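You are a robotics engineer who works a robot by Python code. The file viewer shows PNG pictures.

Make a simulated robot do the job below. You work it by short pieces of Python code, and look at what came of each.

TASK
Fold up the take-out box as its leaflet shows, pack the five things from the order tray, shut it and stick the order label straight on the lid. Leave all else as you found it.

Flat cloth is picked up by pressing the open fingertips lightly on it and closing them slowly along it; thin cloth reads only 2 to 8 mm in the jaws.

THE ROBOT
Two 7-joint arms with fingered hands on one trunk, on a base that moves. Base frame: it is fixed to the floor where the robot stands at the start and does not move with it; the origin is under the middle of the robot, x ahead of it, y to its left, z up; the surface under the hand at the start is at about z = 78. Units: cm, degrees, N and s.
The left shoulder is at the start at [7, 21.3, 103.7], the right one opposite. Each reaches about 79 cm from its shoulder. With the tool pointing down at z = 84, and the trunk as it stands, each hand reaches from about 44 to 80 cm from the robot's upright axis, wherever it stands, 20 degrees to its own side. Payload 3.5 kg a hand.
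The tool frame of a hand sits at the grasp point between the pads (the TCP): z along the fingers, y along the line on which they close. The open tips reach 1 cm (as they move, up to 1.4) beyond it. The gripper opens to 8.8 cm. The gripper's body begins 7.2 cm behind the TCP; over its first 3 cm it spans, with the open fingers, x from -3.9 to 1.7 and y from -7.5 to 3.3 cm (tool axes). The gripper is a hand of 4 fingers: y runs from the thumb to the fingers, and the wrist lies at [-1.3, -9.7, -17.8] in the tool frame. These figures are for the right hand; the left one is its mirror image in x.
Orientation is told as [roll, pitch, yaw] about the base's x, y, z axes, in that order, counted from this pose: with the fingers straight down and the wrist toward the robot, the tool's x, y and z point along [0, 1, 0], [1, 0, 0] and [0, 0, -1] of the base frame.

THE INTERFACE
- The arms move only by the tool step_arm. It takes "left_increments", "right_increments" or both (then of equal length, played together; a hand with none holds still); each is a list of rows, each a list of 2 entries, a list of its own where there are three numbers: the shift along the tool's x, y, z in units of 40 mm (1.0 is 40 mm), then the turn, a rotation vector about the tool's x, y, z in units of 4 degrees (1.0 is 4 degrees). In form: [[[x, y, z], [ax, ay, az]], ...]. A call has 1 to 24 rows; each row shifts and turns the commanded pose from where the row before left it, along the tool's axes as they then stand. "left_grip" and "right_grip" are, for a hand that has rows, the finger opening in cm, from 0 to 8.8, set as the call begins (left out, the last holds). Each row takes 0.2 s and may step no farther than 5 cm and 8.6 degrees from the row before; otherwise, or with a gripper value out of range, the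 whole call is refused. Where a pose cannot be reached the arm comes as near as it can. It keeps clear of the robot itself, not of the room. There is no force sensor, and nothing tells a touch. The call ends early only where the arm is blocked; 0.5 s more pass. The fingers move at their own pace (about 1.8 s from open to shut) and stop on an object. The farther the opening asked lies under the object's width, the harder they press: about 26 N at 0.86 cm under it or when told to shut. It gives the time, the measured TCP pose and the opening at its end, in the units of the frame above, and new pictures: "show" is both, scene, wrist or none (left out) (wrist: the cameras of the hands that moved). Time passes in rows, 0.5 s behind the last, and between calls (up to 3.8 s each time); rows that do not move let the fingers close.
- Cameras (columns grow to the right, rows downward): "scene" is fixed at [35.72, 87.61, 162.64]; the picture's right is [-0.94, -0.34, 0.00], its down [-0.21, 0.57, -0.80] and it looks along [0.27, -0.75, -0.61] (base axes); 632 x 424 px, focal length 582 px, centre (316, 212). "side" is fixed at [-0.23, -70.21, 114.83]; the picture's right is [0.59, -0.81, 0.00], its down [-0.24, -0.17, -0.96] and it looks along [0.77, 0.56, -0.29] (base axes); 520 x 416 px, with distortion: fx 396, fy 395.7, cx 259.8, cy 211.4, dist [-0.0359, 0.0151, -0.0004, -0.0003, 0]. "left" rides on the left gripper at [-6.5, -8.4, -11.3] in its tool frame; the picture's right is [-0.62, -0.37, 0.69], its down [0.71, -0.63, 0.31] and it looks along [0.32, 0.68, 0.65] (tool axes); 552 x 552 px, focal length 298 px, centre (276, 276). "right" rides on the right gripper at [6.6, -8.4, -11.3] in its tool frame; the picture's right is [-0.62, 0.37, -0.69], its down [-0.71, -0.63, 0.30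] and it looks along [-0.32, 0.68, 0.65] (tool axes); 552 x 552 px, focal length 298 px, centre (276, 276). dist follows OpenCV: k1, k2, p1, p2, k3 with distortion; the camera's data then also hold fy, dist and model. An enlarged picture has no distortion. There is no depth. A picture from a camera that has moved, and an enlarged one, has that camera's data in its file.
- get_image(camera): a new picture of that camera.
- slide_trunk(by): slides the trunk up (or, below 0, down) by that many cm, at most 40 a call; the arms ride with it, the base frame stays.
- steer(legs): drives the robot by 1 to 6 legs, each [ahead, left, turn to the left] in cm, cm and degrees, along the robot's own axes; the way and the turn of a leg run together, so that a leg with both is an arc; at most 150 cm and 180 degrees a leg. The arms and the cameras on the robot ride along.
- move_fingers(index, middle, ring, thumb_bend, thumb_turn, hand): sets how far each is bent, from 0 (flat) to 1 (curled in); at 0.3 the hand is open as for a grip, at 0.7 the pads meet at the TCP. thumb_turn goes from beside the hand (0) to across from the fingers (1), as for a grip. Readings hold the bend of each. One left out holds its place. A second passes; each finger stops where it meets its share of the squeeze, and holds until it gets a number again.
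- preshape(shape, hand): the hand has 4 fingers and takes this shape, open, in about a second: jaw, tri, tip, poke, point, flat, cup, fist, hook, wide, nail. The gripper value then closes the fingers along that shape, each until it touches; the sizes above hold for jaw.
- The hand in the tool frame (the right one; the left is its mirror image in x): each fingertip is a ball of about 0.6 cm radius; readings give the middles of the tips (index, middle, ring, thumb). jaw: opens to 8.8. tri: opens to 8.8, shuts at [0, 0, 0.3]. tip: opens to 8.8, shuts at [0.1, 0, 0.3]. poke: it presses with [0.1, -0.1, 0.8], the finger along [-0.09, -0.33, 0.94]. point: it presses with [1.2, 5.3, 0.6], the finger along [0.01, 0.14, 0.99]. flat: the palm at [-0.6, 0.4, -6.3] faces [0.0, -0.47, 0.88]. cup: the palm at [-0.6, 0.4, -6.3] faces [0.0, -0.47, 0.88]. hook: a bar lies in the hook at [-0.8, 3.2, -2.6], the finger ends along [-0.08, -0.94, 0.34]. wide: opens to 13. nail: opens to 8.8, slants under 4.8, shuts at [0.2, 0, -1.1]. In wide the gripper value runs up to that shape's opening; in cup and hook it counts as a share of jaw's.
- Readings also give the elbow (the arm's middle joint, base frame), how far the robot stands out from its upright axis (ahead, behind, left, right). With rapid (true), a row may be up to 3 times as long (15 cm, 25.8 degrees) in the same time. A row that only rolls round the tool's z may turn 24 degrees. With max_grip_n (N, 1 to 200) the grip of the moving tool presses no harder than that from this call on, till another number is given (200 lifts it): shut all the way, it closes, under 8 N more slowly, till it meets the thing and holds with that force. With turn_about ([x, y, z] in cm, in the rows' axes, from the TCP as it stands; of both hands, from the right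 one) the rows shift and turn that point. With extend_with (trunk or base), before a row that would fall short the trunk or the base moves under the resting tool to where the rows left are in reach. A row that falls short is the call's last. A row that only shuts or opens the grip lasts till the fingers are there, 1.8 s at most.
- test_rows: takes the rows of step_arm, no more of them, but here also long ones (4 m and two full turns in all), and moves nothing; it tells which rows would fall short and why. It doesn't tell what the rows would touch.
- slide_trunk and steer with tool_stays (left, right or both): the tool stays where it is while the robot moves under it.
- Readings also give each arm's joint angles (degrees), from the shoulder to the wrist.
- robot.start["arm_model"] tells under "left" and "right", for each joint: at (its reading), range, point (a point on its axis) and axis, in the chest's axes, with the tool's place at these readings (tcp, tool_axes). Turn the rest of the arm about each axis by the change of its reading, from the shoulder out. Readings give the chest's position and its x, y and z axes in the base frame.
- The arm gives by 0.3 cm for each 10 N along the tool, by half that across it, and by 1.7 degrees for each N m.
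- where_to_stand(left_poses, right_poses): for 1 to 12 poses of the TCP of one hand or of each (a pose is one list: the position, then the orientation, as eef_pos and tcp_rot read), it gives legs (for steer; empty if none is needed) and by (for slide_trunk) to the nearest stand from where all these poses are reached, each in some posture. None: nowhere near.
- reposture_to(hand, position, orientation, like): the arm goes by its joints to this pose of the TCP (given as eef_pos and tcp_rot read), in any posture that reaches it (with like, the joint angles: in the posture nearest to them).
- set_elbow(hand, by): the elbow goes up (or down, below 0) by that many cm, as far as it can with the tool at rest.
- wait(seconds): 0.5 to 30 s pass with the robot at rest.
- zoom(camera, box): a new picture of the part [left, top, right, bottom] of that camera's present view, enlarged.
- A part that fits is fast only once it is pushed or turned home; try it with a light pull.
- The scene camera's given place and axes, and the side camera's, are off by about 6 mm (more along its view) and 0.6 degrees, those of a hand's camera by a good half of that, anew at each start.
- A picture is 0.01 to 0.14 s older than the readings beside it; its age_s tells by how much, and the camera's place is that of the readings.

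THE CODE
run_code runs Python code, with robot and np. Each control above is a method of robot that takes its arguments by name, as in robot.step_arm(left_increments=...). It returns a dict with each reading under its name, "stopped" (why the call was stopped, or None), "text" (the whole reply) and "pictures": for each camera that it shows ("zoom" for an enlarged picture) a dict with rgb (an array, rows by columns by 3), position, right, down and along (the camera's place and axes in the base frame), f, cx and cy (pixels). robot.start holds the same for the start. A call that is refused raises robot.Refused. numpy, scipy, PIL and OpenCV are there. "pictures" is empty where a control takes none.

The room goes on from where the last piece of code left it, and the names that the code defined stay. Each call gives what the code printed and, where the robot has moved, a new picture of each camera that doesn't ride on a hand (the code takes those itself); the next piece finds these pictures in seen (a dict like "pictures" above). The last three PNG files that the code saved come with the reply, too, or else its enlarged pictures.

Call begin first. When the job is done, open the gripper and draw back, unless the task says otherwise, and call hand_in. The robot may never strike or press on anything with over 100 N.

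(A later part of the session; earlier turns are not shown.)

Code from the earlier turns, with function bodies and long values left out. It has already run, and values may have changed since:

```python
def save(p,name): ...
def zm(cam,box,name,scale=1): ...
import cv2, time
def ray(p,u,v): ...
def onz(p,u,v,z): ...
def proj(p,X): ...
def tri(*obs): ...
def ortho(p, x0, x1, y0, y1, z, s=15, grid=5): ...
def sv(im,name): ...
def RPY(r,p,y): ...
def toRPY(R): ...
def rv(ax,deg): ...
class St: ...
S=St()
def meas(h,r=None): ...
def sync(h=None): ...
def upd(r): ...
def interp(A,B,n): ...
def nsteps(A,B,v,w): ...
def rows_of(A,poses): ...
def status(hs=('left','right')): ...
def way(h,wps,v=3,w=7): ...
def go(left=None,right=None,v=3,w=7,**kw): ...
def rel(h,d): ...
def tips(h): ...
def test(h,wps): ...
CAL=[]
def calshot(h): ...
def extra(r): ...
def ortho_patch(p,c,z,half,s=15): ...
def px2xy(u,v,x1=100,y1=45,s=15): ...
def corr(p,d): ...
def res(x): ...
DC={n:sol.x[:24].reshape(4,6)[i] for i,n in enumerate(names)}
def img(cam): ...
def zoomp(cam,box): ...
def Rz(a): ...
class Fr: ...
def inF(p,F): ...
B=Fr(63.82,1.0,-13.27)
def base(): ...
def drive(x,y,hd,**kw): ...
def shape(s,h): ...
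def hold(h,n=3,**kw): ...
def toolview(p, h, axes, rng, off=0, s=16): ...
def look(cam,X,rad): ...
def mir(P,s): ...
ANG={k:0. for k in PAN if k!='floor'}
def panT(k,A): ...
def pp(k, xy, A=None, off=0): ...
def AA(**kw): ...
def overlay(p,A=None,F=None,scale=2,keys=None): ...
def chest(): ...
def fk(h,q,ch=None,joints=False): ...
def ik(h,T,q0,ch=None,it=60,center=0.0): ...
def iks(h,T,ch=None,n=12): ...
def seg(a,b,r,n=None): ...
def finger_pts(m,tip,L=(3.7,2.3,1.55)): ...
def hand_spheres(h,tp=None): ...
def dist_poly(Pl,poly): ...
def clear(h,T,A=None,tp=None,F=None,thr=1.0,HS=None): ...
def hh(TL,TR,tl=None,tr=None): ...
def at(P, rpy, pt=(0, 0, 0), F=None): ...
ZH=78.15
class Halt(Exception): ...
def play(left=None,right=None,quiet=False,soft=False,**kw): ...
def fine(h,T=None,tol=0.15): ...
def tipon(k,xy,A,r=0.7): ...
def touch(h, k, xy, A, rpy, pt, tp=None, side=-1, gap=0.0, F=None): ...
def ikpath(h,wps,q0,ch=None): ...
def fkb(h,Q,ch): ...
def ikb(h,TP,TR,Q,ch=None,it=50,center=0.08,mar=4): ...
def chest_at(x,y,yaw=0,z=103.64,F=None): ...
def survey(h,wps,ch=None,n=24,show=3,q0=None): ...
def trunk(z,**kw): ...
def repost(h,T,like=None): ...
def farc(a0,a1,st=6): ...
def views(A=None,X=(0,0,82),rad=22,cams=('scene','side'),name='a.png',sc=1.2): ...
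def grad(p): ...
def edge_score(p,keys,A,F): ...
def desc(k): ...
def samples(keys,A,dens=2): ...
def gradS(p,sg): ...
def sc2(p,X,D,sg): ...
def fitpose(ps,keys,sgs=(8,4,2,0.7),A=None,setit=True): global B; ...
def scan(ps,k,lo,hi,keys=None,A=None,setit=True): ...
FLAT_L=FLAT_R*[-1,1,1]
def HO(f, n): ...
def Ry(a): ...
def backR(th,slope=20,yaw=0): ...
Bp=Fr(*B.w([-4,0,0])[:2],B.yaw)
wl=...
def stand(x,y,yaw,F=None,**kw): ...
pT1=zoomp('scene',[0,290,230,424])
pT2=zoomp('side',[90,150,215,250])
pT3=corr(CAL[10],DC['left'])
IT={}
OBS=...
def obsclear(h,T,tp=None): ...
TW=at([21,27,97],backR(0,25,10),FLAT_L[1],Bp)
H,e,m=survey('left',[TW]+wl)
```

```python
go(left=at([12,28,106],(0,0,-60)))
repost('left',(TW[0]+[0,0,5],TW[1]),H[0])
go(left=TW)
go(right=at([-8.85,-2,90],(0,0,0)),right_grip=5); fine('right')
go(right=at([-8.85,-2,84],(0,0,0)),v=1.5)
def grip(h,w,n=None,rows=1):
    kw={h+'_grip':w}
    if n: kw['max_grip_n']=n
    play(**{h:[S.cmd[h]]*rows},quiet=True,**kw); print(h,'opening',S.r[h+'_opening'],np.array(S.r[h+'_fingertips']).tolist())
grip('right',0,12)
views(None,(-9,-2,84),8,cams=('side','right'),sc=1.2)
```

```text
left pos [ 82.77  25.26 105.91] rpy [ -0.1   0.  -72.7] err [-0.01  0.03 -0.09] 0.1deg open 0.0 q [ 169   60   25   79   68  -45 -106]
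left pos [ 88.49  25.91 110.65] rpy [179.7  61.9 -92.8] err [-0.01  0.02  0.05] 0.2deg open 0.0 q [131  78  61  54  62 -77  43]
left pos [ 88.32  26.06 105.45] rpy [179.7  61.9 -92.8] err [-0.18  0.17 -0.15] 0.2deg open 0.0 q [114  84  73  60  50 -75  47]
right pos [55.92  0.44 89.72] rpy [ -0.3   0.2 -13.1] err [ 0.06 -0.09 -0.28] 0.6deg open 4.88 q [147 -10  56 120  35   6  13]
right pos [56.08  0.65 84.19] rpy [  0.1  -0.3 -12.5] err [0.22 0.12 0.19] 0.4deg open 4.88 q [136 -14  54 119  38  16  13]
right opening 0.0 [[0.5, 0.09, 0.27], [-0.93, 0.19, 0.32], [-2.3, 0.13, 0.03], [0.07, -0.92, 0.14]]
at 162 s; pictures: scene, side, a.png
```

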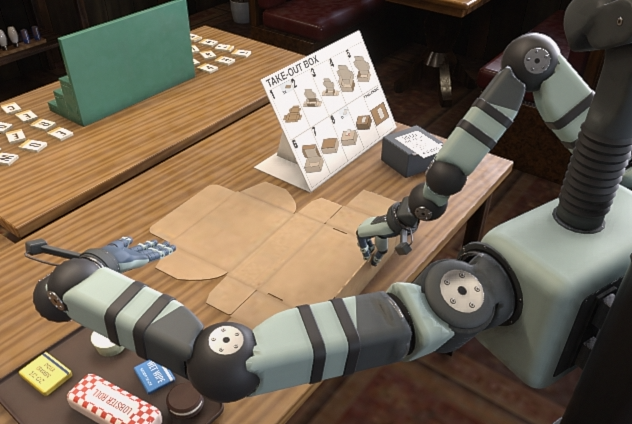

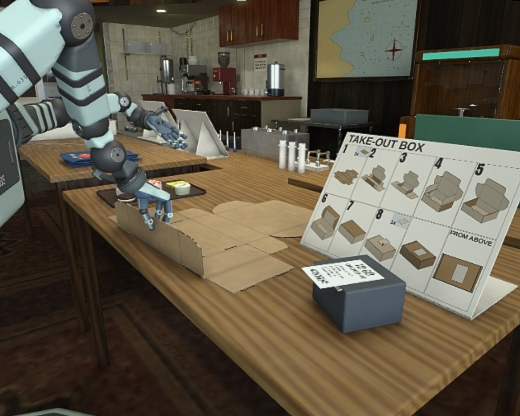

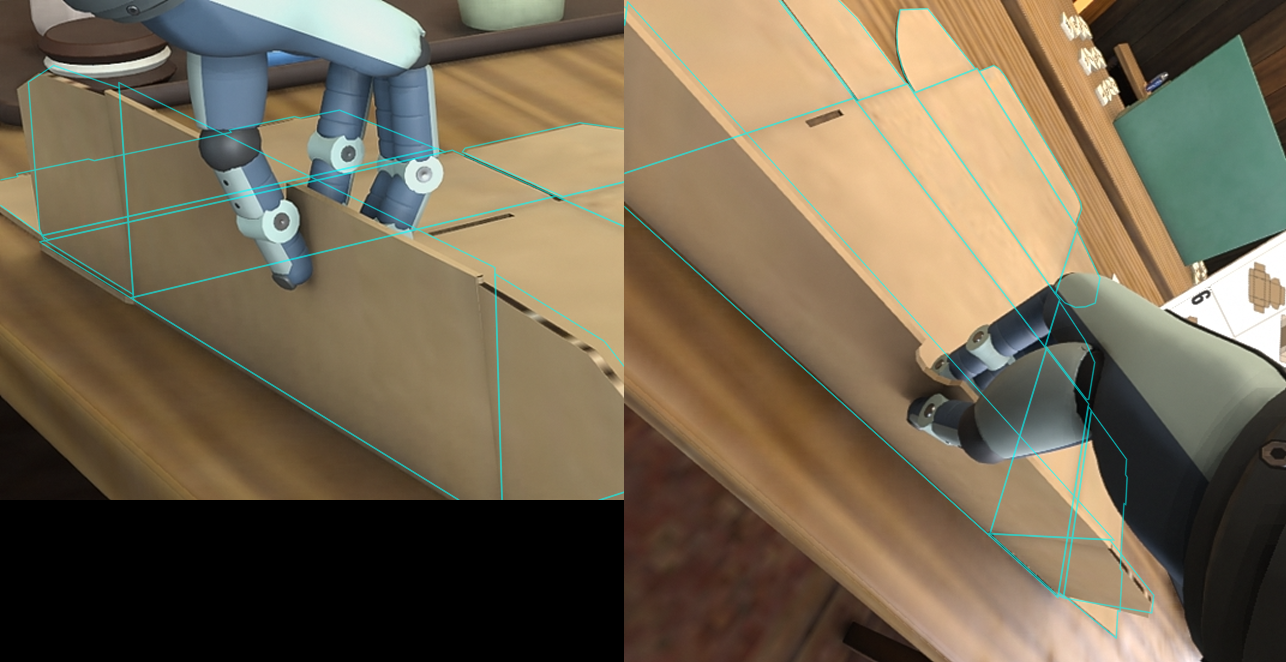

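```python
def liftpose(a,shift):
    c=np.array([42.3,-2,ZH]); P=c+Ry(a)@(np.array([-8.85,-2,84])-c)+[shift,0,0]
    return at(P,(0,a*1.35,0))
lift=[liftpose(a,-4*min(1,a/14)) for a in np.linspace(0,20,15)[1:]]
test('right',lift)
play(right=lift)
views(False,(10,0,88),26,sc=1.2)
sv(img('left')['rgb'],'b.png')
```

```text
every row is in reach
right fingertips at the last pose, as now bent (base frame): [[57.0, 0.9, 101.1], [56.7, -0.5, 101.1], [56.5, -1.8, 101.2], [56.1, 0.6, 101.6]]
right pos [ 56.99   0.44 101.26] rpy [  0.2  27.  -12.2] err [0.07 0.15 0.12] 0.4deg open 0.0 q [149 -11  56  85  41 -51  -8]
at 165 s; pictures: scene, side, a.png, b.png
```

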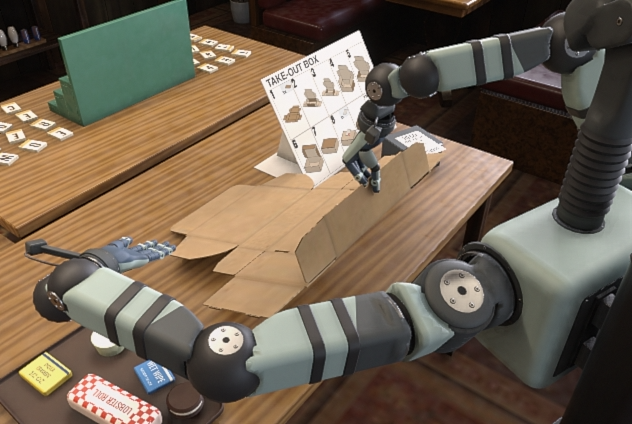

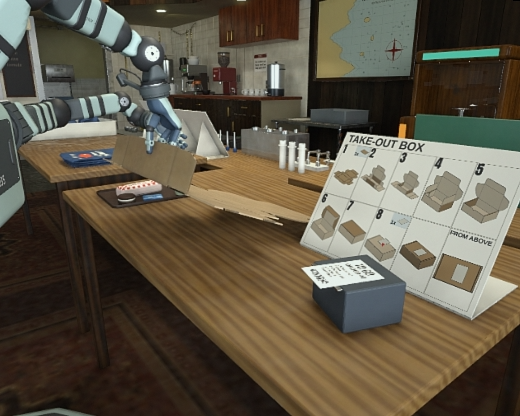

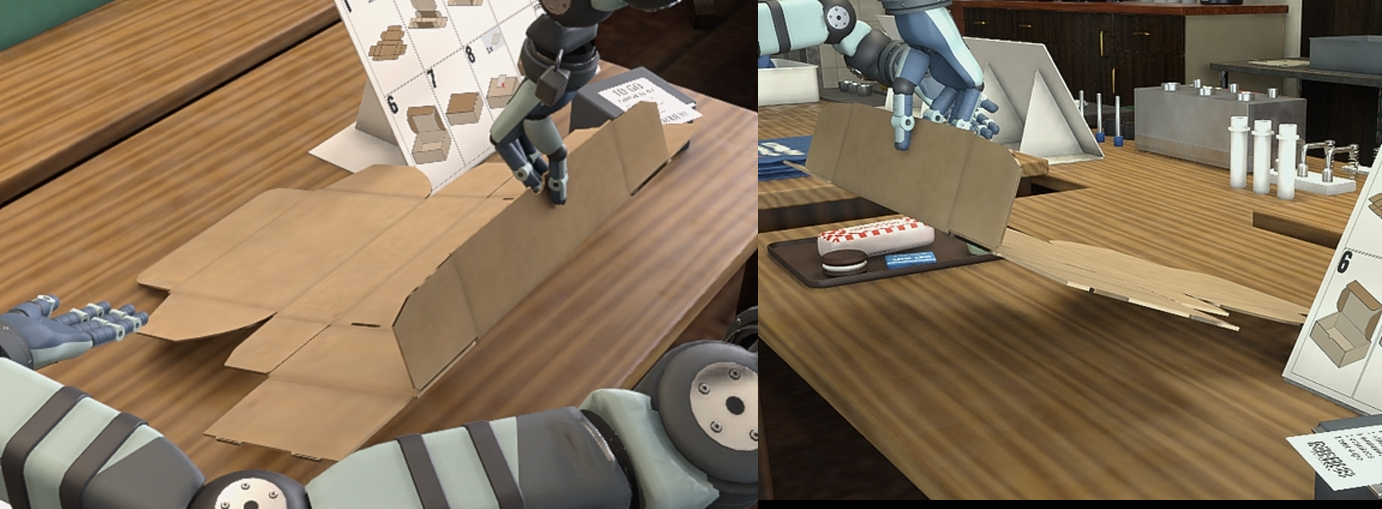

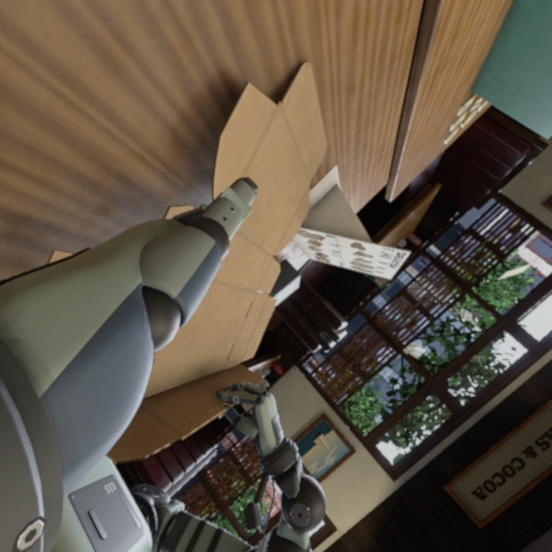

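```python
pl=img('left')
for a,b in [((135,330),(248,83)),((173,342),(219,137)),((171,291),(278,105))]:
    X,e=tri((S.p_scene,a[0]/1.2,a[1]/1.2),(pl,*b)); print(B.l(X),e)
```

```text
[28.44 17.45 81.88] [0.03, 0.03]
[22.15 18.2  84.04] [0.14, 0.14]
[30.76  9.83 80.75] [0.01, 0.01]
at 165 s; pictures: none, as the robot has not moved
```

```python
Rl=backR(0,23,0)
w1=[at([22,23,88],Rl,FLAT_L[1]),at([22,22,80.6],Rl,FLAT_L[1]),at([22,14.8,80],Rl,FLAT_L[1])]
for T in w1: print(obsclear('left',T))
test('left',w1)
play(left=way('left',w1[:1])); play(left=way('left',w1[1:],v=1.5))
print(B.l(tips('left')))
views(False,(20,18,83),13,cams=('scene','left'),sc=1.2)
```

```text
(10.1, 'slaw')
(2.7, 'slaw')
(2.9, 'slaw')
left hand would fall short: row 1, 2, 3 (row 1: the arm is stretched; short by 0.8 cm and 1.0 degrees; another posture of the arm reaches the last pose; with extend_with the robot looks for a place from which the rows are in reach)
left fingertips at the last pose, as now bent (base frame): [[91.7, 10.6, 80.3], [89.7, 10.1, 80.0], [88.1, 11.2, 80.4], [94.8, 13.2, 82.4]]
STOPPED: None ['left hand out of reach, approached as far as the arm can: row 4 (row 4: the arm is stretched; short by 0.6 cm and 1.0 degrees)']
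left pos [92.88 21.31 96.81] rpy [-179.6   59.8 -101.8] err [-0.14  0.36  0.31] 0.6deg open 0.0 q [  76   56   88   18    3 -102   74]
Traceback (most recent call last):
  File "code35", line 6, in <module>
    play(left=way('left',w1[:1])); play(left=way('left',w1[1:],v=1.5))
    ~~~~^^^^^^^^^^^^^^^^^^^^^^^^^
  File "code14", line 7, in play
    if not ok and not soft: raise Halt('move stopped')
                            ^^^^^^^^^^^^^^^^^^^^^^^^^^
Halt: move stopped
at 167 s; pictures: scene, side
```

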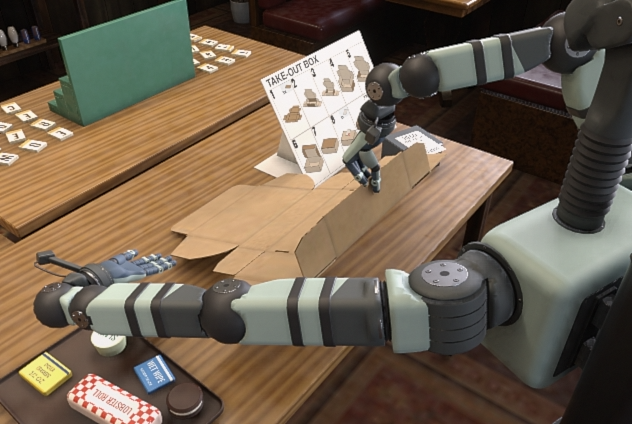

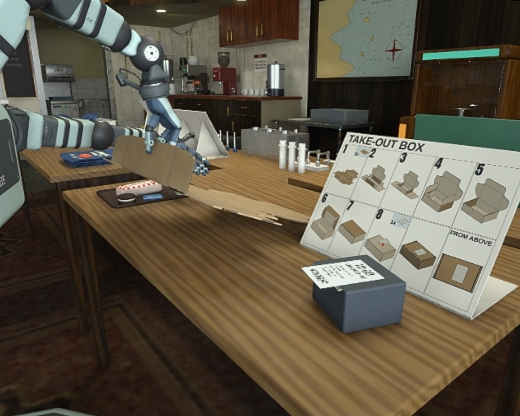

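```python
def test(h,wps,strict=True):
    wps=[(np.array(T[0],float),T[1]) for T in wps]
    if len(wps)>24: wps=[wps[int(i)] for i in np.linspace(0,len(wps)-1,24)]
    r=robot.test_rows(**{h+'_increments':rows_of(S.cmd[h],wps)}); t=r['text'].split('\n')[0]
    ok='every row is in reach' in r['text']
    if not ok:
        print(t)
        if strict: raise Halt('out of reach')
    return ok
def mv(h,wps,v=3,w=7,**kw):
    test(h,wps); return play(**{h:way(h,wps,v,w)},**kw)
def fingers(h,**kw):
    r=upd(robot.move_fingers(hand=h,**kw)); r=upd(robot.wait(seconds=0.8)); print(h,S.r[h+'_bend'],S.r[h+'_fingertips'])
fingers('left',thumb_bend=0.5,thumb_turn=0)
Rl=backR(0,23,13)
w1=[at([20.5,23,88],Rl,FLAT_L[1]),at([20.5,21.8,80.6],Rl,FLAT_L[1]),at([22,14.8,80],Rl,FLAT_L[1])]
for T in w1: print(obsclear('left',T))
test('left',w1)
mv('left',w1[:1]); mv('left',w1[1:],v=1.5)
print(B.l(tips('left')))
views(False,(20,18,83),13,cams=('scene','left'),sc=1.2)
```

```text
left [0.0, 0.0, 0.0, 0.39, 0.14] [[-0.96, 8.18, -2.22], [0.93, 8.86, -1.66], [2.67, 8.16, -2.09], [-8.03, 0.38, -5.51]]
(10.2, 'roll')
(2.9, 'roll')
(3.6, 'slaw')
left pos [90.68 21.55 96.61] rpy [179.5  59.9 -90. ] err [-0.21 -0.02  0.11] 0.3deg open 10.62 q [ 60  81 107  65   1 -68  77]
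left pos [90.39 13.18 88.64] rpy [179.6  59.9 -90. ] err [-0.17 -0.06  0.14] 0.2deg open 10.62 q [ 54  68 105  61  -5 -60  74]
[[23.46 15.99 80.45]
 [21.81 14.76 80.15]
 [19.95 15.08 80.54]
 [29.19 25.19 85.91]]
at 173 s; pictures: scene, side, a.png
```

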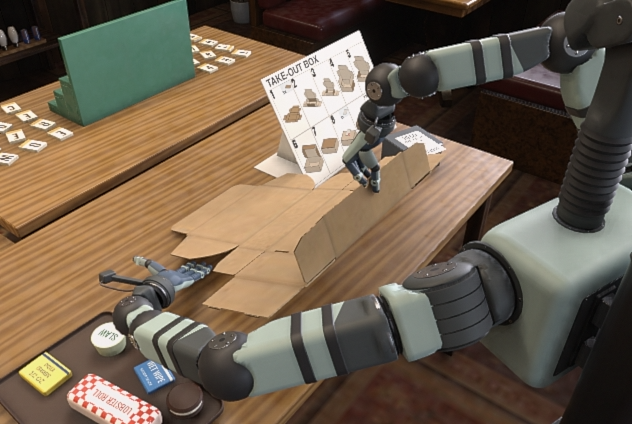

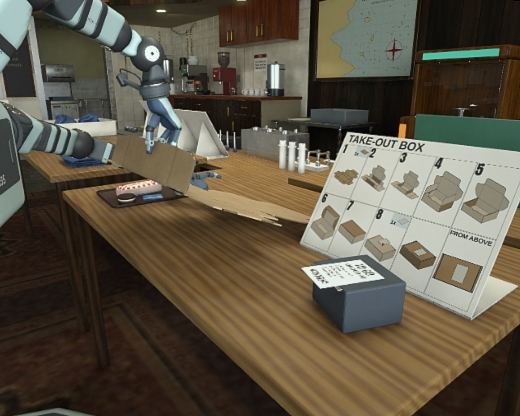

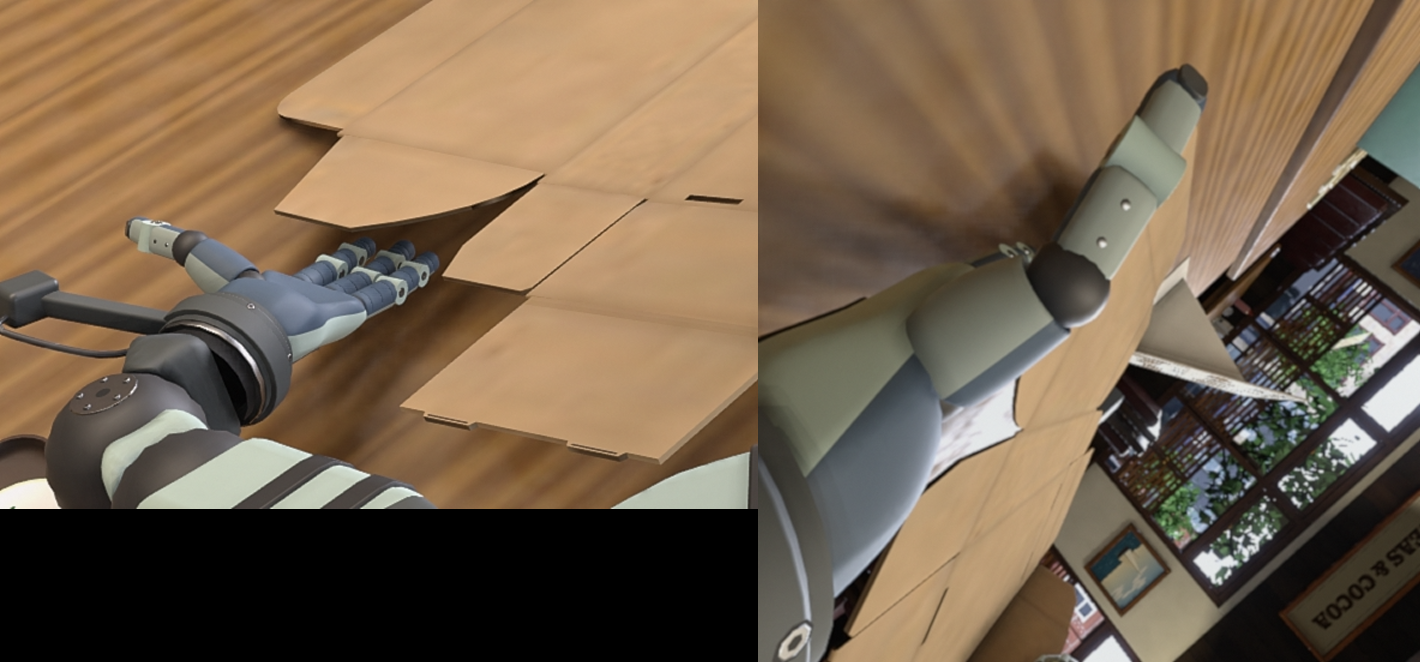

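```python
mv('left',[at([22.3,12.8,79.9],backR(0,20,13),FLAT_L[1])],v=1); print(obsclear('left',S.cmd['left']))
play(right=lift[::-1][1:5]+[liftpose(a,-4) for a in np.linspace(14,0.2,12)[1:]])
grip('right',5); 
go(right=rel('right',[0,0,8]))
views(False,(5,5,82),24,sc=1.2)
```

```text
left pos [90.09 11.58 88.33] rpy [179.5  57.  -90.1] err [-0.32 -0.08  0.11] 0.3deg open 10.62 q [ 51  65 108  60  -8 -60  74]
(2.7, 'slaw')
right pos [52.11  1.63 84.52] rpy [  0.   0. -12.] err [0.13 0.23 0.34] 0.7deg open 0.0 q [140 -13  57 128  40  19  20]
right opening 4.98 [[0.55, 3.09, 0.34], [-0.9, 2.95, 0.26], [-2.33, 3.23, -0.05], [0.0, -3.22, 0.21]]
right pos [51.86  1.48 92.4 ] rpy [  0.1   0.1 -12.1] err [-0.12  0.08  0.22] 0.6deg open 4.99 q [150  -3  64 129  42   4  17]
at 180 s; pictures: scene, side, a.png
```

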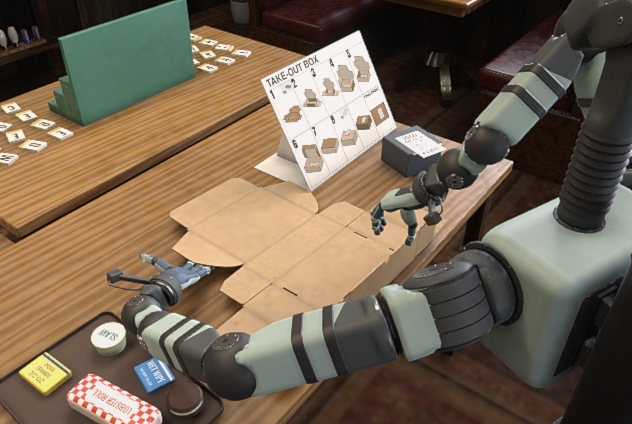

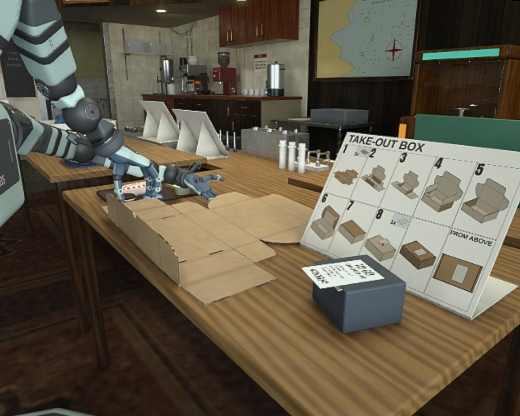

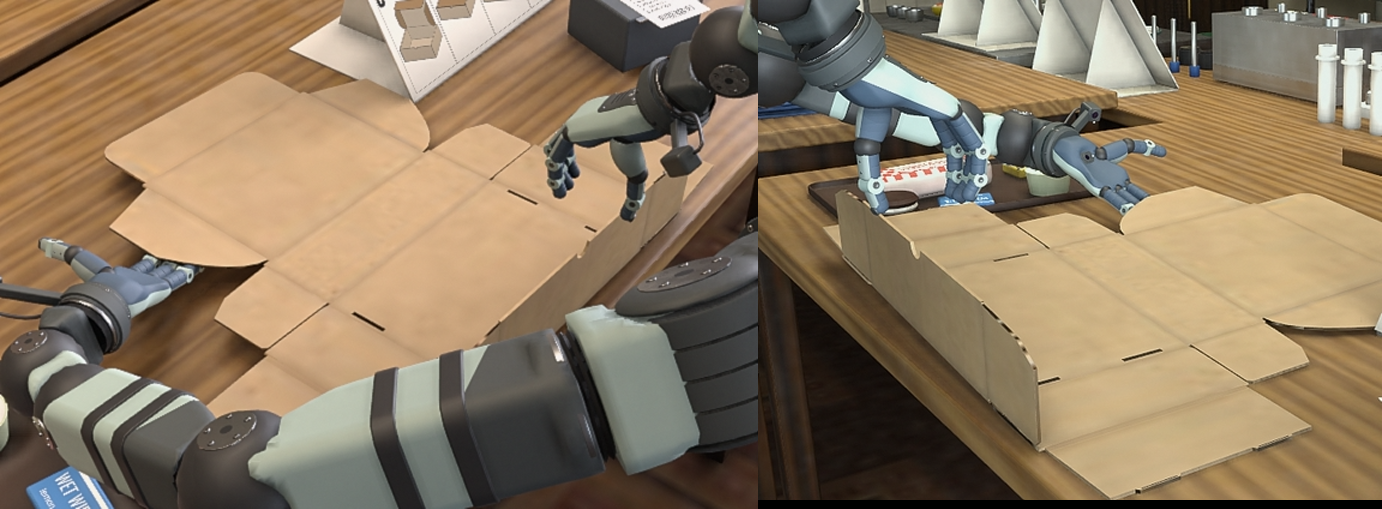

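```python
B=Fr(*B.w([-4,-0.4,0])[:2],B.yaw-2.5)
mv('right',[at([2.5,1,90],(0,0,72))],right_grip=8.8); fine('right')
mv('right',[at([2.5,1,83],(0,0,72))]); mv('right',[at([2.5,1,78.5],(0,0,72))],v=0.8)
views(None,(3,3,82),24,sc=1.2)
fk_=['floor','oL','oR','iL','iR','tL','tR']
fitpose([S.p_scene,S.p_side],fk_+desc('front'),sgs=(10,5,2,0.7))
scan([S.p_scene,S.p_side],'back',0,30,keys=['back','bL','bR']); scan([S.p_scene,S.p_side],'lid',-10,30,keys=['lid','tuck','wR']); scan([S.p_scene,S.p_side],'wL',-10,40); scan([S.p_scene,S.p_side],'front',70,110)
def redraw(name='a.png',cams=('scene','side'),sc=1.2,A=None):
    ims=[overlay(S.__dict__['p_'+c],A,scale=sc) for c in cams]; H=max(i.shape[0] for i in ims); sv(np.hstack([np.pad(i,((0,H-i.shape[0]),(0,0),(0,0))) for i in ims]),name)
redraw(); print(B.l(tips('left')),B.l(tips('right')))
```

```text
right pos [63.54  1.55 90.07] rpy [ 0.  -0.1 57.2] err [-0.08  0.21  0.07] 0.4deg open 8.17 q [125  -3  49  86   4 -32 -69]
right pos [63.6   1.21 83.31] rpy [ 0.1  0.  56.7] err [-0.02 -0.13  0.31] 0.2deg open 8.17 q [117  -4  46  85   4 -26 -73]
right pos [63.79  1.35 79.13] rpy [-0.1 -0.5 56.6] err [0.17 0.01 0.63] 0.6deg open 8.1 q [111  -6  43  83   2 -22 -76]
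pose shift [ 0.08 -0.1 ] yaw -1.79 -> [61.    0.91] -16.95 score 616
back = 9.0 score 169 (next 128 at 14.5, median 105)
lid = 0.5 score 241 (next 121 at 7, median 110)
wL = 14.0 score 86 (next 66 at 8.5, median 46)
front = 88.5 score 175 (next 123 at 70, median 94)
[[26.33 16.66 80.34]
 [24.77 15.29 80.08]
 [22.68 15.47 80.27]
 [31.29 26.5  85.42]] [[ 3.44  5.95 78.88]
 [ 4.91  5.86 78.94]
 [ 6.08  5.4  79.18]
 [ 1.15 -3.61 78.92]]
at 188 s; pictures: scene, side, a.png
```

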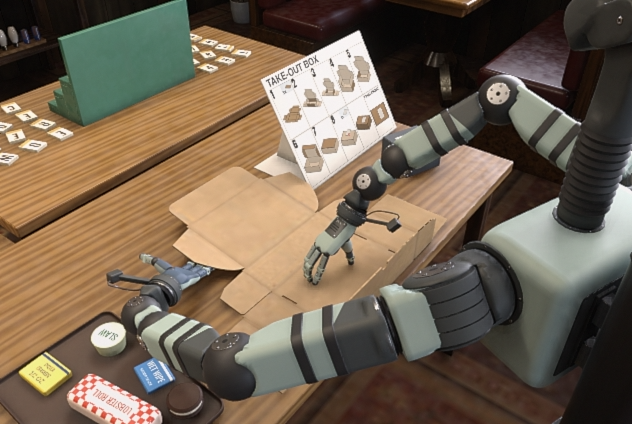

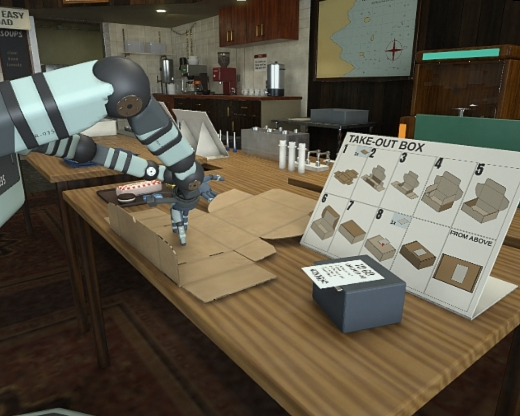

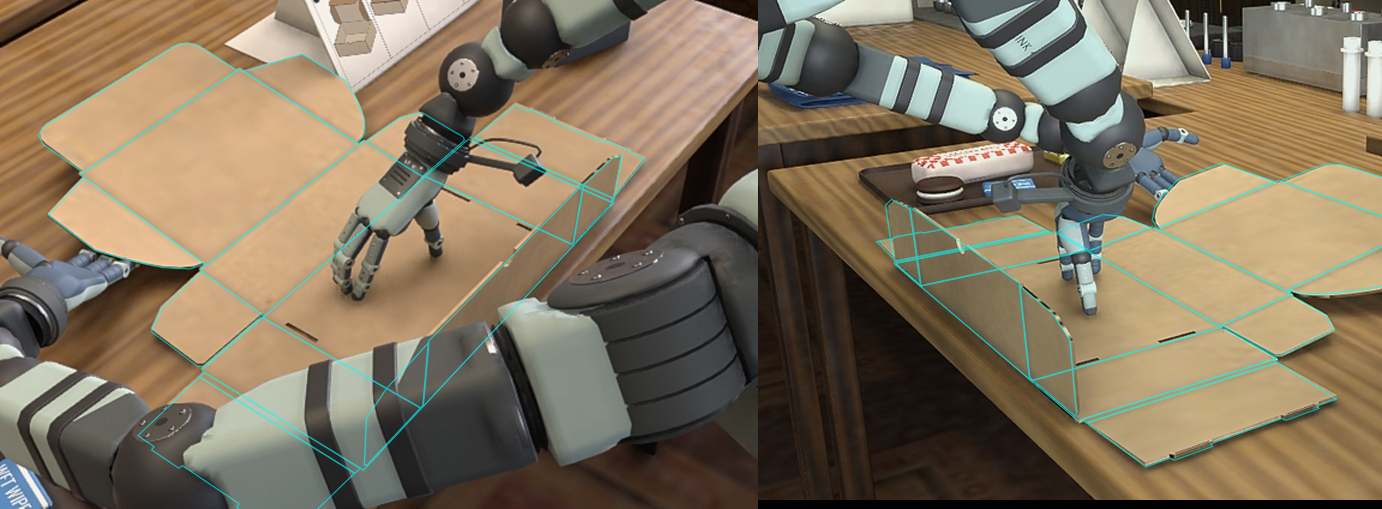

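```python
ANG['lid']=0
B15L=np.array([[-0.82,6.69,-0.66],[0.99,7.04,-0.29],[2.49,6.71,-0.79],[-8.03,0.38,-5.51]])
def sm(x,xs,ys): return float(np.interp(x,xs,ys))
def backpose(th):
    lid=sm(th,[15,40,80],[2,7,11]); A=AA(back=th,lid=lid,wL=0)
    P=pp('lid',(sm(th,[15,45],[24,21]),sm(th,[15,40],[15,10.8])),A,-0.7)
    return at(P,backR(th+lid,sm(th,[15,35,50],[20,6,3]),sm(th,[15,45],[15,2])),B15L[1]),A
for th in (15,25,35,45,60,75,85):
    T,A=backpose(th); print(th,obsclear('left',T,B15L),clear('left',T,A,B15L,thr=0.3),{k:v for k,v in clear('right',S.cmd['right'],A,thr=2).items() if k[1] not in('floor','table')})
arcb=[backpose(t)[0] for t in np.arange(15,81,4)]
print(test('left',arcb,False)); survey('left',arcb[::3],q0=S.r['left_joint angles']);
```

```text
15 (1.9, 'slaw') {('index', 'wL'): 0.07, ('index_tip', 'wL'): -0.12, ('middle', 'wL'): 0.16, ('middle_tip', 'wL'): 0.0, ('ring', 'wL'): 0.17, ('ring_tip', 'wL'): -0.04} {}
25 (1.5, 'slaw') {('index', 'wL'): 0.19, ('index_tip', 'wL'): -0.06, ('middle', 'wL'): 0.22, ('middle_tip', 'wL'): 0.0, ('ring', 'wL'): 0.3, ('ring_tip', 'wL'): 0.03} {}
35 (1.4, 'slaw') {('index_tip', 'lid'): 0.01, ('middle', 'lid'): 0.28, ('middle_tip', 'lid'): 0.0, ('ring_tip', 'lid'): 0.11, ('index_tip', 'wL'): 0.01, ('middle', 'wL'): 0.29, ('middle_tip', 'wL'): 0.2, ('ring_tip', 'wL'): 0.11, ('thumb', 'wL'): 0.2, ('thumb_tip', 'wL'): -0.01} {}
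45 (2.4, 'slaw') {('index_tip', 'lid'): 0.05, ('middle_tip', 'lid'): 0.0, ('ring_tip', 'lid'): 0.16, ('thumb', 'wL'): -0.67, ('thumb_tip', 'wL'): -0.41} {}
60 (5.0, 'slaw') {('index_tip', 'lid'): 0.06, ('middle_tip', 'lid'): -0.0, ('ring_tip', 'lid'): 0.17, ('thumb', 'wL'): -0.5, ('thumb_tip', 'wL'): -0.25} {}
75 (7.9, 'wipe') {('index_tip', 'lid'): 0.07, ('middle_tip', 'lid'): 0.0, ('ring_tip', 'lid'): 0.18, ('thumb', 'wL'): -0.38, ('thumb_tip', 'wL'): -0.15} {}
85 (8.8, 'wipe') {('index_tip', 'lid'): 0.07, ('middle_tip', 'lid'): 0.0, ('ring_tip', 'lid'): 0.19, ('thumb', 'wL'): -0.32, ('thumb_tip', 'wL'): -0.07} {}
True
err 0.0 marg 23 [ 56  61  96  51 -20 -70  66] [ 69  66  73  66 -58 -79  28] elbow [-8. 40. 97.] [ -9.  41. 101.]
at 190 s; pictures: scene, side
```

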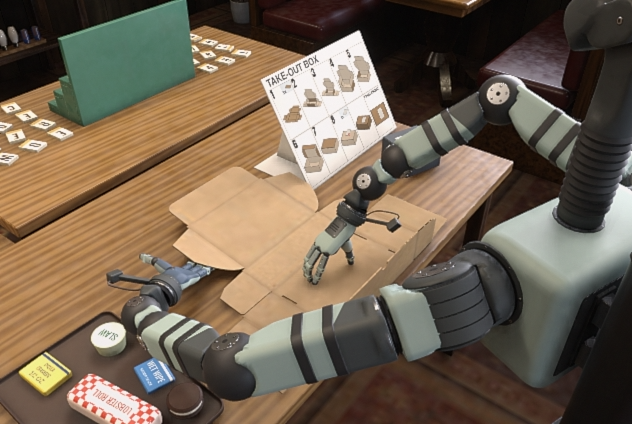

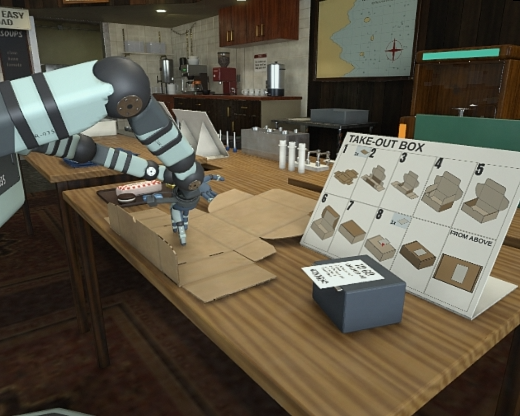

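```python
fingers('left',index=0.15,middle=0.15,ring=0.15,thumb_bend=0,thumb_turn=0)
B15L=np.array(S.r['left_fingertips'])
def backpose(th):
    lid=sm(th,[15,40,80],[2,7,11]); A=AA(back=th,lid=lid,wL=0)
    P=pp('lid',(sm(th,[15,45],[24,21]),sm(th,[15,45],[15,10.8])),A,-0.7)
    return at(P,backR(th+lid-3,sm(th,[15,35,50],[22,11,4]),sm(th,[15,45],[15,1])),B15L[1]),A
for th in (15,25,35,45,60,75):
    T,A=backpose(th); print(th,obsclear('left',T),{k:v for k,v in clear('left',T,A,thr=0.3).items() if 'tip' not in k[0]})
mv('left',[backpose(t)[0] for t in np.arange(17,46,3)],v=1.5); status(['right'])
ANG.update(back=44,lid=7,wL=0)
views(None,(8,3,88),26,sc=1.2)
def refit(keys=None,sgs=(5,2,0.7)): return fitpose([S.p_scene,S.p_side],keys or fk_,sgs=sgs)
PS=lambda:[S.p_scene,S.p_side]
refit(); scan(PS(),'back',25,60,keys=['back','bL','bR']); scan(PS(),'lid',-15,30,keys=['lid','tuck','wR']); scan(PS(),'wL',-10,40); redraw()
```

```text
left [0.14, 0.15, 0.16, 0.02, 0.0] [[-0.73, 6.68, -0.77], [0.85, 7.18, -0.24], [2.49, 6.49, -0.63], [-9.01, -3.84, -7.5]]
15 (2.8, 'slaw') {('index', 'wL'): 0.09, ('middle', 'wL'): 0.1, ('ring', 'wL'): -0.3}
25 (2.7, 'slaw') {('index', 'wL'): 0.21, ('middle', 'wL'): 0.15, ('ring', 'wL'): -0.18}
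35 (2.6, 'slaw') {('middle', 'wL'): 0.22, ('ring', 'wL'): -0.03}
45 (2.8, 'slaw') {('middle', 'lid'): 0.27, ('ring', 'lid'): 0.11, ('ring', 'wL'): 0.13}
60 (5.0, 'slaw') {('middle', 'lid'): 0.29, ('ring', 'lid'): 0.15, ('ring', 'wL'): 0.18}
75 (7.9, 'slaw') {('middle', 'lid'): 0.3, ('ring', 'lid'): 0.18, ('ring', 'wL'): 0.19}
left pos [79.96 11.79 90.93] rpy [-121.1   29.6  -74. ] err [ 0.   -0.07  0.26] 0.5deg open 13.53 q [ 54  56 104  49 -29 -90  46]
right pos [63.64  1.39 79.22] rpy [ 0.1 -0.8 56.8] err [0.02 0.05 0.72] 0.8deg open 8.16 q [111  -6  43  83   2 -22 -76]
pose shift [-0.39 -0.25] yaw -0.27 -> [60.55  0.79] -17.22 score 464
back = 42.5 score 187 (next 168 at 48, median 148)
lid = 8.0 score 272 (next 192 at 13.5, median 84)
wL = 2.0 score 62 (next 53 at 7.5, median 36)
at 198 s; pictures: scene, side, a.png
```

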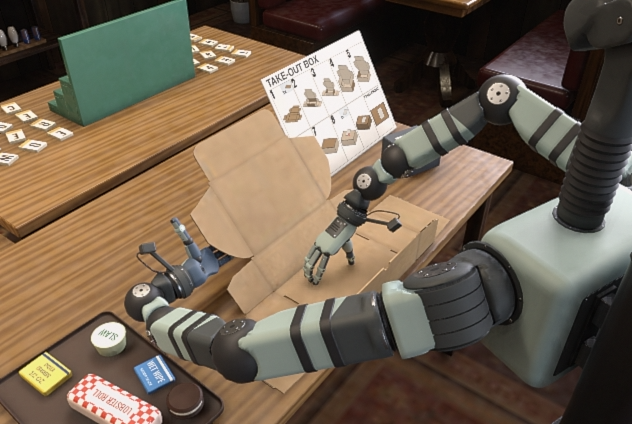

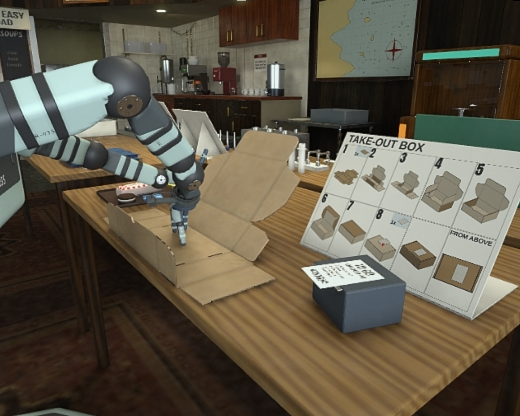

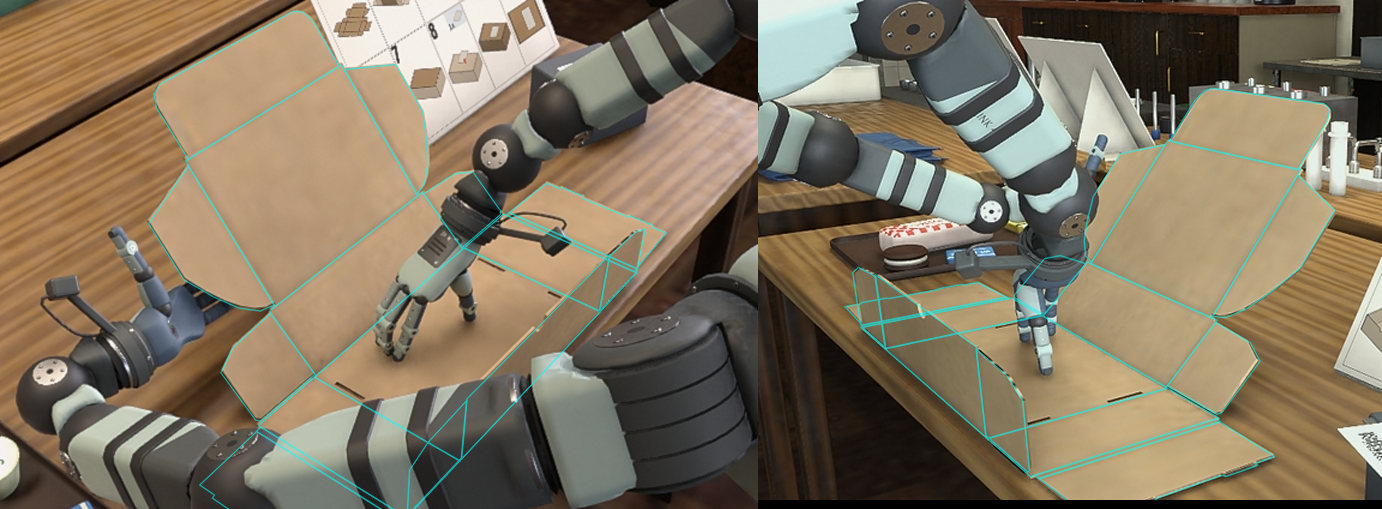

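```python
print({k:v for k,v in clear('right',meas('right'),backpose(86)[1],thr=3).items() if k[1] not in('floor','table')})
mv('left',[backpose(t)[0] for t in np.arange(47,87,3)],v=1.5); status(['right'])
ANG.update(back=85,lid=11,wL=0)
views(None,(5,3,92),26,sc=1.2)
refit(); scan(PS(),'back',65,100,keys=['back','bL','bR']); scan(PS(),'lid',-15,30,keys=['lid','tuck','wR','wL']); redraw()
mv('left',[backpose(t)[0] for t in np.arange(83,40,-4)],v=1.5)
ANG.update(back=48,lid=0)
views(None,(5,3,92),26,sc=1.2)
refit(); scan(PS(),'back',35,70,keys=['back','bL','bR']); scan(PS(),'lid',-15,30,keys=['lid','tuck','wR','wL']); redraw('b.png')
```

```text
{('palm', 'back'): 2.39, ('ring', 'back'): 1.99, ('ring_tip', 'back'): 2.14, ('wrist', 'lid'): 2.95, ('flange', 'lid'): 2.55, ('palm', 'lid'): 2.4}
left pos [70.34 14.65 91.3 ] rpy [-84.5   0.9 -69.2] err [-0.   -0.14  0.24] 0.3deg open 13.57 q [ 93  69  42  77 -60 -72  15]
right pos [63.8   1.23 79.23] rpy [ 0.  -0.9 56.7] err [ 0.18 -0.11  0.73] 0.9deg open 8.17 q [111  -6  43  83   2 -22 -76]
pose shift [0.04 0.05] yaw 0.03 -> [60.6   0.82] -17.19 score 354
back = 91.0 score 113 (next 93 at 85.5, median 73)
lid = 0.0 score 257 (next 126 at -5.5, median 99)
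left pos [79.74 11.68 91.07] rpy [-122.3   30.6  -74.5] err [-0.12 -0.01  0.39] 0.5deg open 13.58 q [ 54  57 103  51 -27 -89  45]
pose shift [-0.08  0.01] yaw 0.02 -> [60.53  0.85] -17.17 score 457
back = 50.0 score 164 (next 157 at 55.5, median 144)
lid = 2.0 score 329 (next 187 at 7.5, median 94)
at 208 s; pictures: scene, side, a.png, b.png
```

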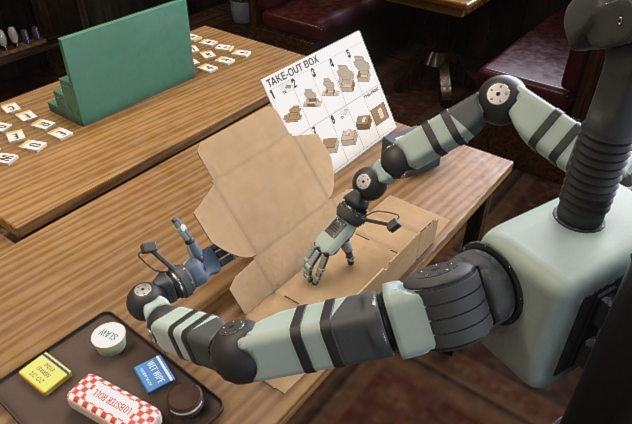

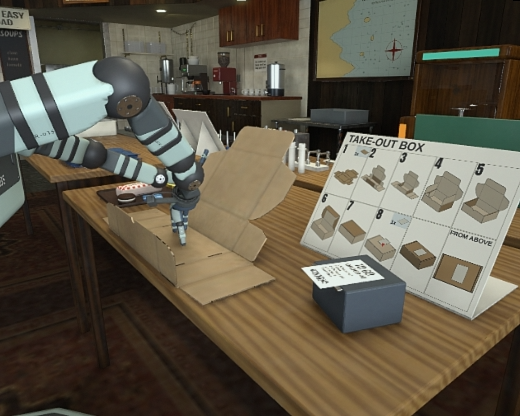

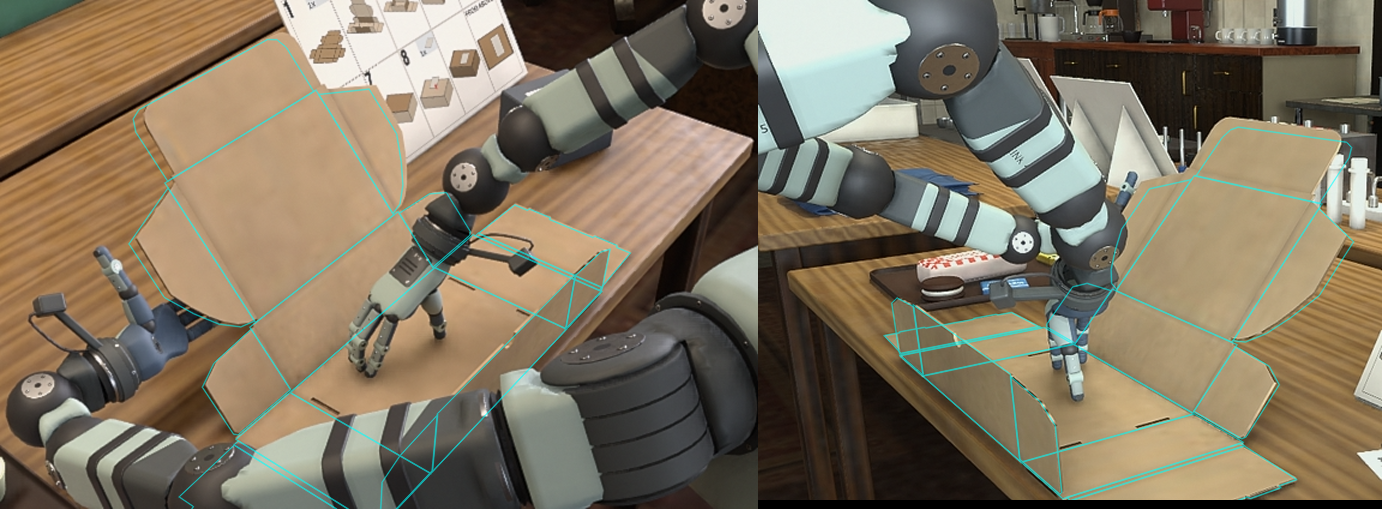

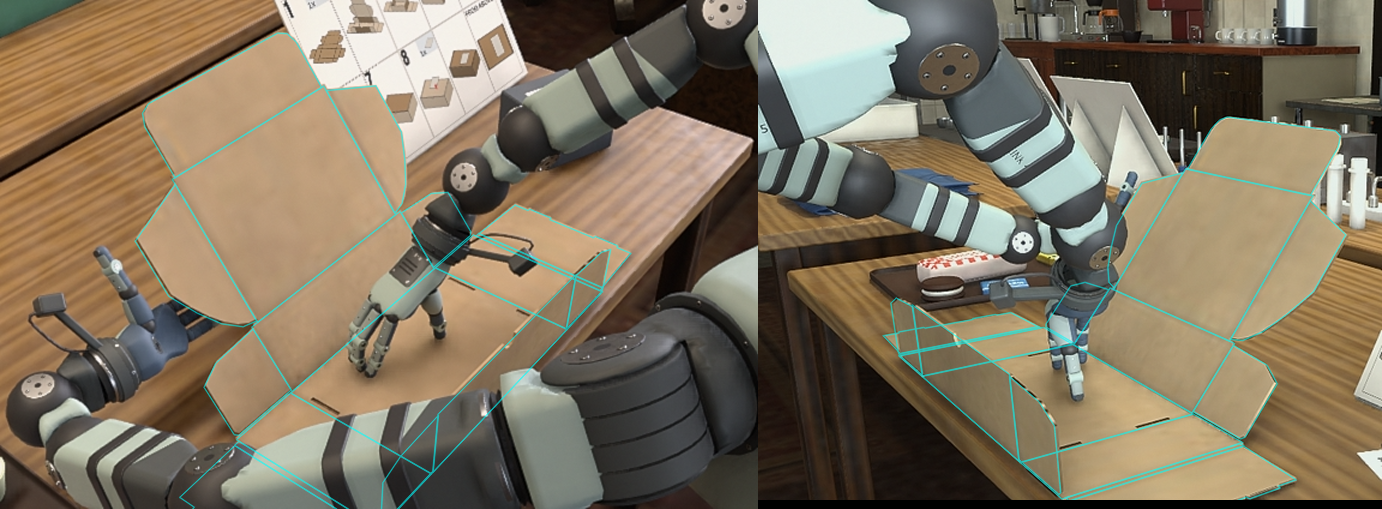

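```python
ANG.update(back=51,lid=1)
go(right=rel('right',[0,0,2]),v=1,quiet=True)
mv('right',[at([-1,-10,86],(0,0,85)),at([-2.5,-22.3,83],(0,0,90))])
shape('wide','right'); grip('right',12); fine('right')
A=AA(back=137,lid=4)
Th=at([-2.5,-22.3,78.3+0.6+np.max(np.array(S.r['right_fingertips'])[:,2])],(0,0,90))
print(clear('right',Th,A,thr=1.5))
def back2(th):
    A=AA(back=th,lid=0)
    P=pp('back',(15.6,10.5),A,-0.7)
    return at(P,backR(sm(th,[50,100,140],[55,95,115]),sm(th,[50,90,140],[12,5,14]),sm(th,[50,90,140],[-4,0,2])),B15L[1]),A
for th in (48,60,75,90,105,120,137):
    T,A=back2(th); print(th,obsclear('left',T),{k:v for k,v in clear('left',T,A,thr=0.8).items()})
print(test('left',[back2(t)[0] for t in np.arange(48,138,4)],False))
```

```text
right pos [ 51.63 -19.66  82.94] rpy [ 0.  -0.1 72.3] err [ 0.08  0.06 -0.06] 0.5deg open 8.15 q [ 122   19   24   90   -8  -49 -104]
right opening 11.92 [[0.51, 6.48, -0.83], [-0.89, 6.56, -0.65], [-2.32, 6.57, -0.98], [0.02, -6.55, -0.79]]
{('palm', 'wR'): 1.46, ('index', 'oR'): 0.73, ('index_tip', 'oR'): 0.23, ('middle', 'oR'): 0.53, ('middle_tip', 'oR'): 0.05, ('ring', 'oR'): 0.87, ('ring_tip', 'oR'): 0.38, ('thumb', 'iR'): 0.53, ('thumb_tip', 'iR'): 0.19, ('index', 'table'): 0.93, ('index_tip', 'table'): 0.43, ('middle', 'table'): 0.73, ('middle_tip', 'table'): 0.25, ('ring', 'table'): 1.07, ('ring_tip', 'table'): 0.58, ('thumb', 'table'): 0.73, ('thumb_tip', 'table'): 0.39}
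48 (3.3, 'slaw') {('index', 'back'): 0.25, ('index_tip', 'back'): -0.12, ('middle', 'back'): 0.34, ('middle_tip', 'back'): 0.04, ('ring', 'back'): 0.04, ('ring_tip', 'back'): -0.34, ('index', 'lid'): 0.22, ('index_tip', 'lid'): -0.13, ('palm', 'bL'): 0.6, ('ring', 'bL'): 0.63, ('ring_tip', 'bL'): 0.78, ('index', 'wL'): 0.64, ('index_tip', 'wL'): 0.75}
60 (4.1, 'slaw') {('index', 'back'): 0.4, ('index_tip', 'back'): 0.02, ('middle', 'back'): 0.36, ('middle_tip', 'back'): 0.04, ('ring', 'back'): -0.01, ('ring_tip', 'back'): -0.4, ('index', 'lid'): 0.38, ('index_tip', 'lid'): 0.01, ('ring', 'bL'): 0.63, ('ring_tip', 'bL'): 0.78, ('index', 'wL'): 0.73, ('index_tip', 'wL'): 0.77}
75 (4.2, 'wipe') {('index', 'back'): 0.51, ('index_tip', 'back'): 0.12, ('middle', 'back'): 0.38, ('middle_tip', 'back'): 0.05, ('ring', 'back'): -0.05, ('ring_tip', 'back'): -0.45, ('index', 'lid'): 0.5, ('index_tip', 'lid'): 0.12, ('ring', 'bL'): 0.66, ('index', 'wL'): 0.78, ('index_tip', 'wL'): 0.76}
90 (3.9, 'wipe') {('index', 'back'): 0.59, ('index_tip', 'back'): 0.21, ('middle', 'back'): 0.39, ('middle_tip', 'back'): 0.05, ('ring', 'back'): -0.11, ('ring_tip', 'back'): -0.52, ('index', 'lid'): 0.59, ('index_tip', 'lid'): 0.21, ('ring', 'bL'): 0.69, ('index_tip', 'wL'): 0.75}
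105 (5.6, 'wipe') {('index', 'back'): 0.74, ('index_tip', 'back'): 0.35, ('middle', 'back'): 0.39, ('middle_tip', 'back'): 0.05, ('ring', 'back'): -0.2, ('ring_tip', 'back'): -0.61, ('index', 'lid'): 0.74, ('index_tip', 'lid'): 0.34, ('ring', 'bL'): 0.6}
120 (6.8, 'wipe') {('index_tip', 'back'): 0.57, ('middle', 'back'): 0.41, ('middle_tip', 'back'): 0.06, ('ring', 'back'): -0.33, ('ring_tip', 'back'): -0.66, ('index_tip', 'lid'): 0.57, ('ring', 'bL'): 0.48, ('ring_tip', 'bL'): 0.73}
137 (7.2, 'pie') {('middle', 'back'): 0.42, ('middle_tip', 'back'): 0.06, ('ring', 'back'): -0.44, ('ring_tip', 'back'): -0.55, ('ring', 'bL'): 0.37, ('ring_tip', 'bL'): 0.66}
True
at 218 s; pictures: scene, side
```

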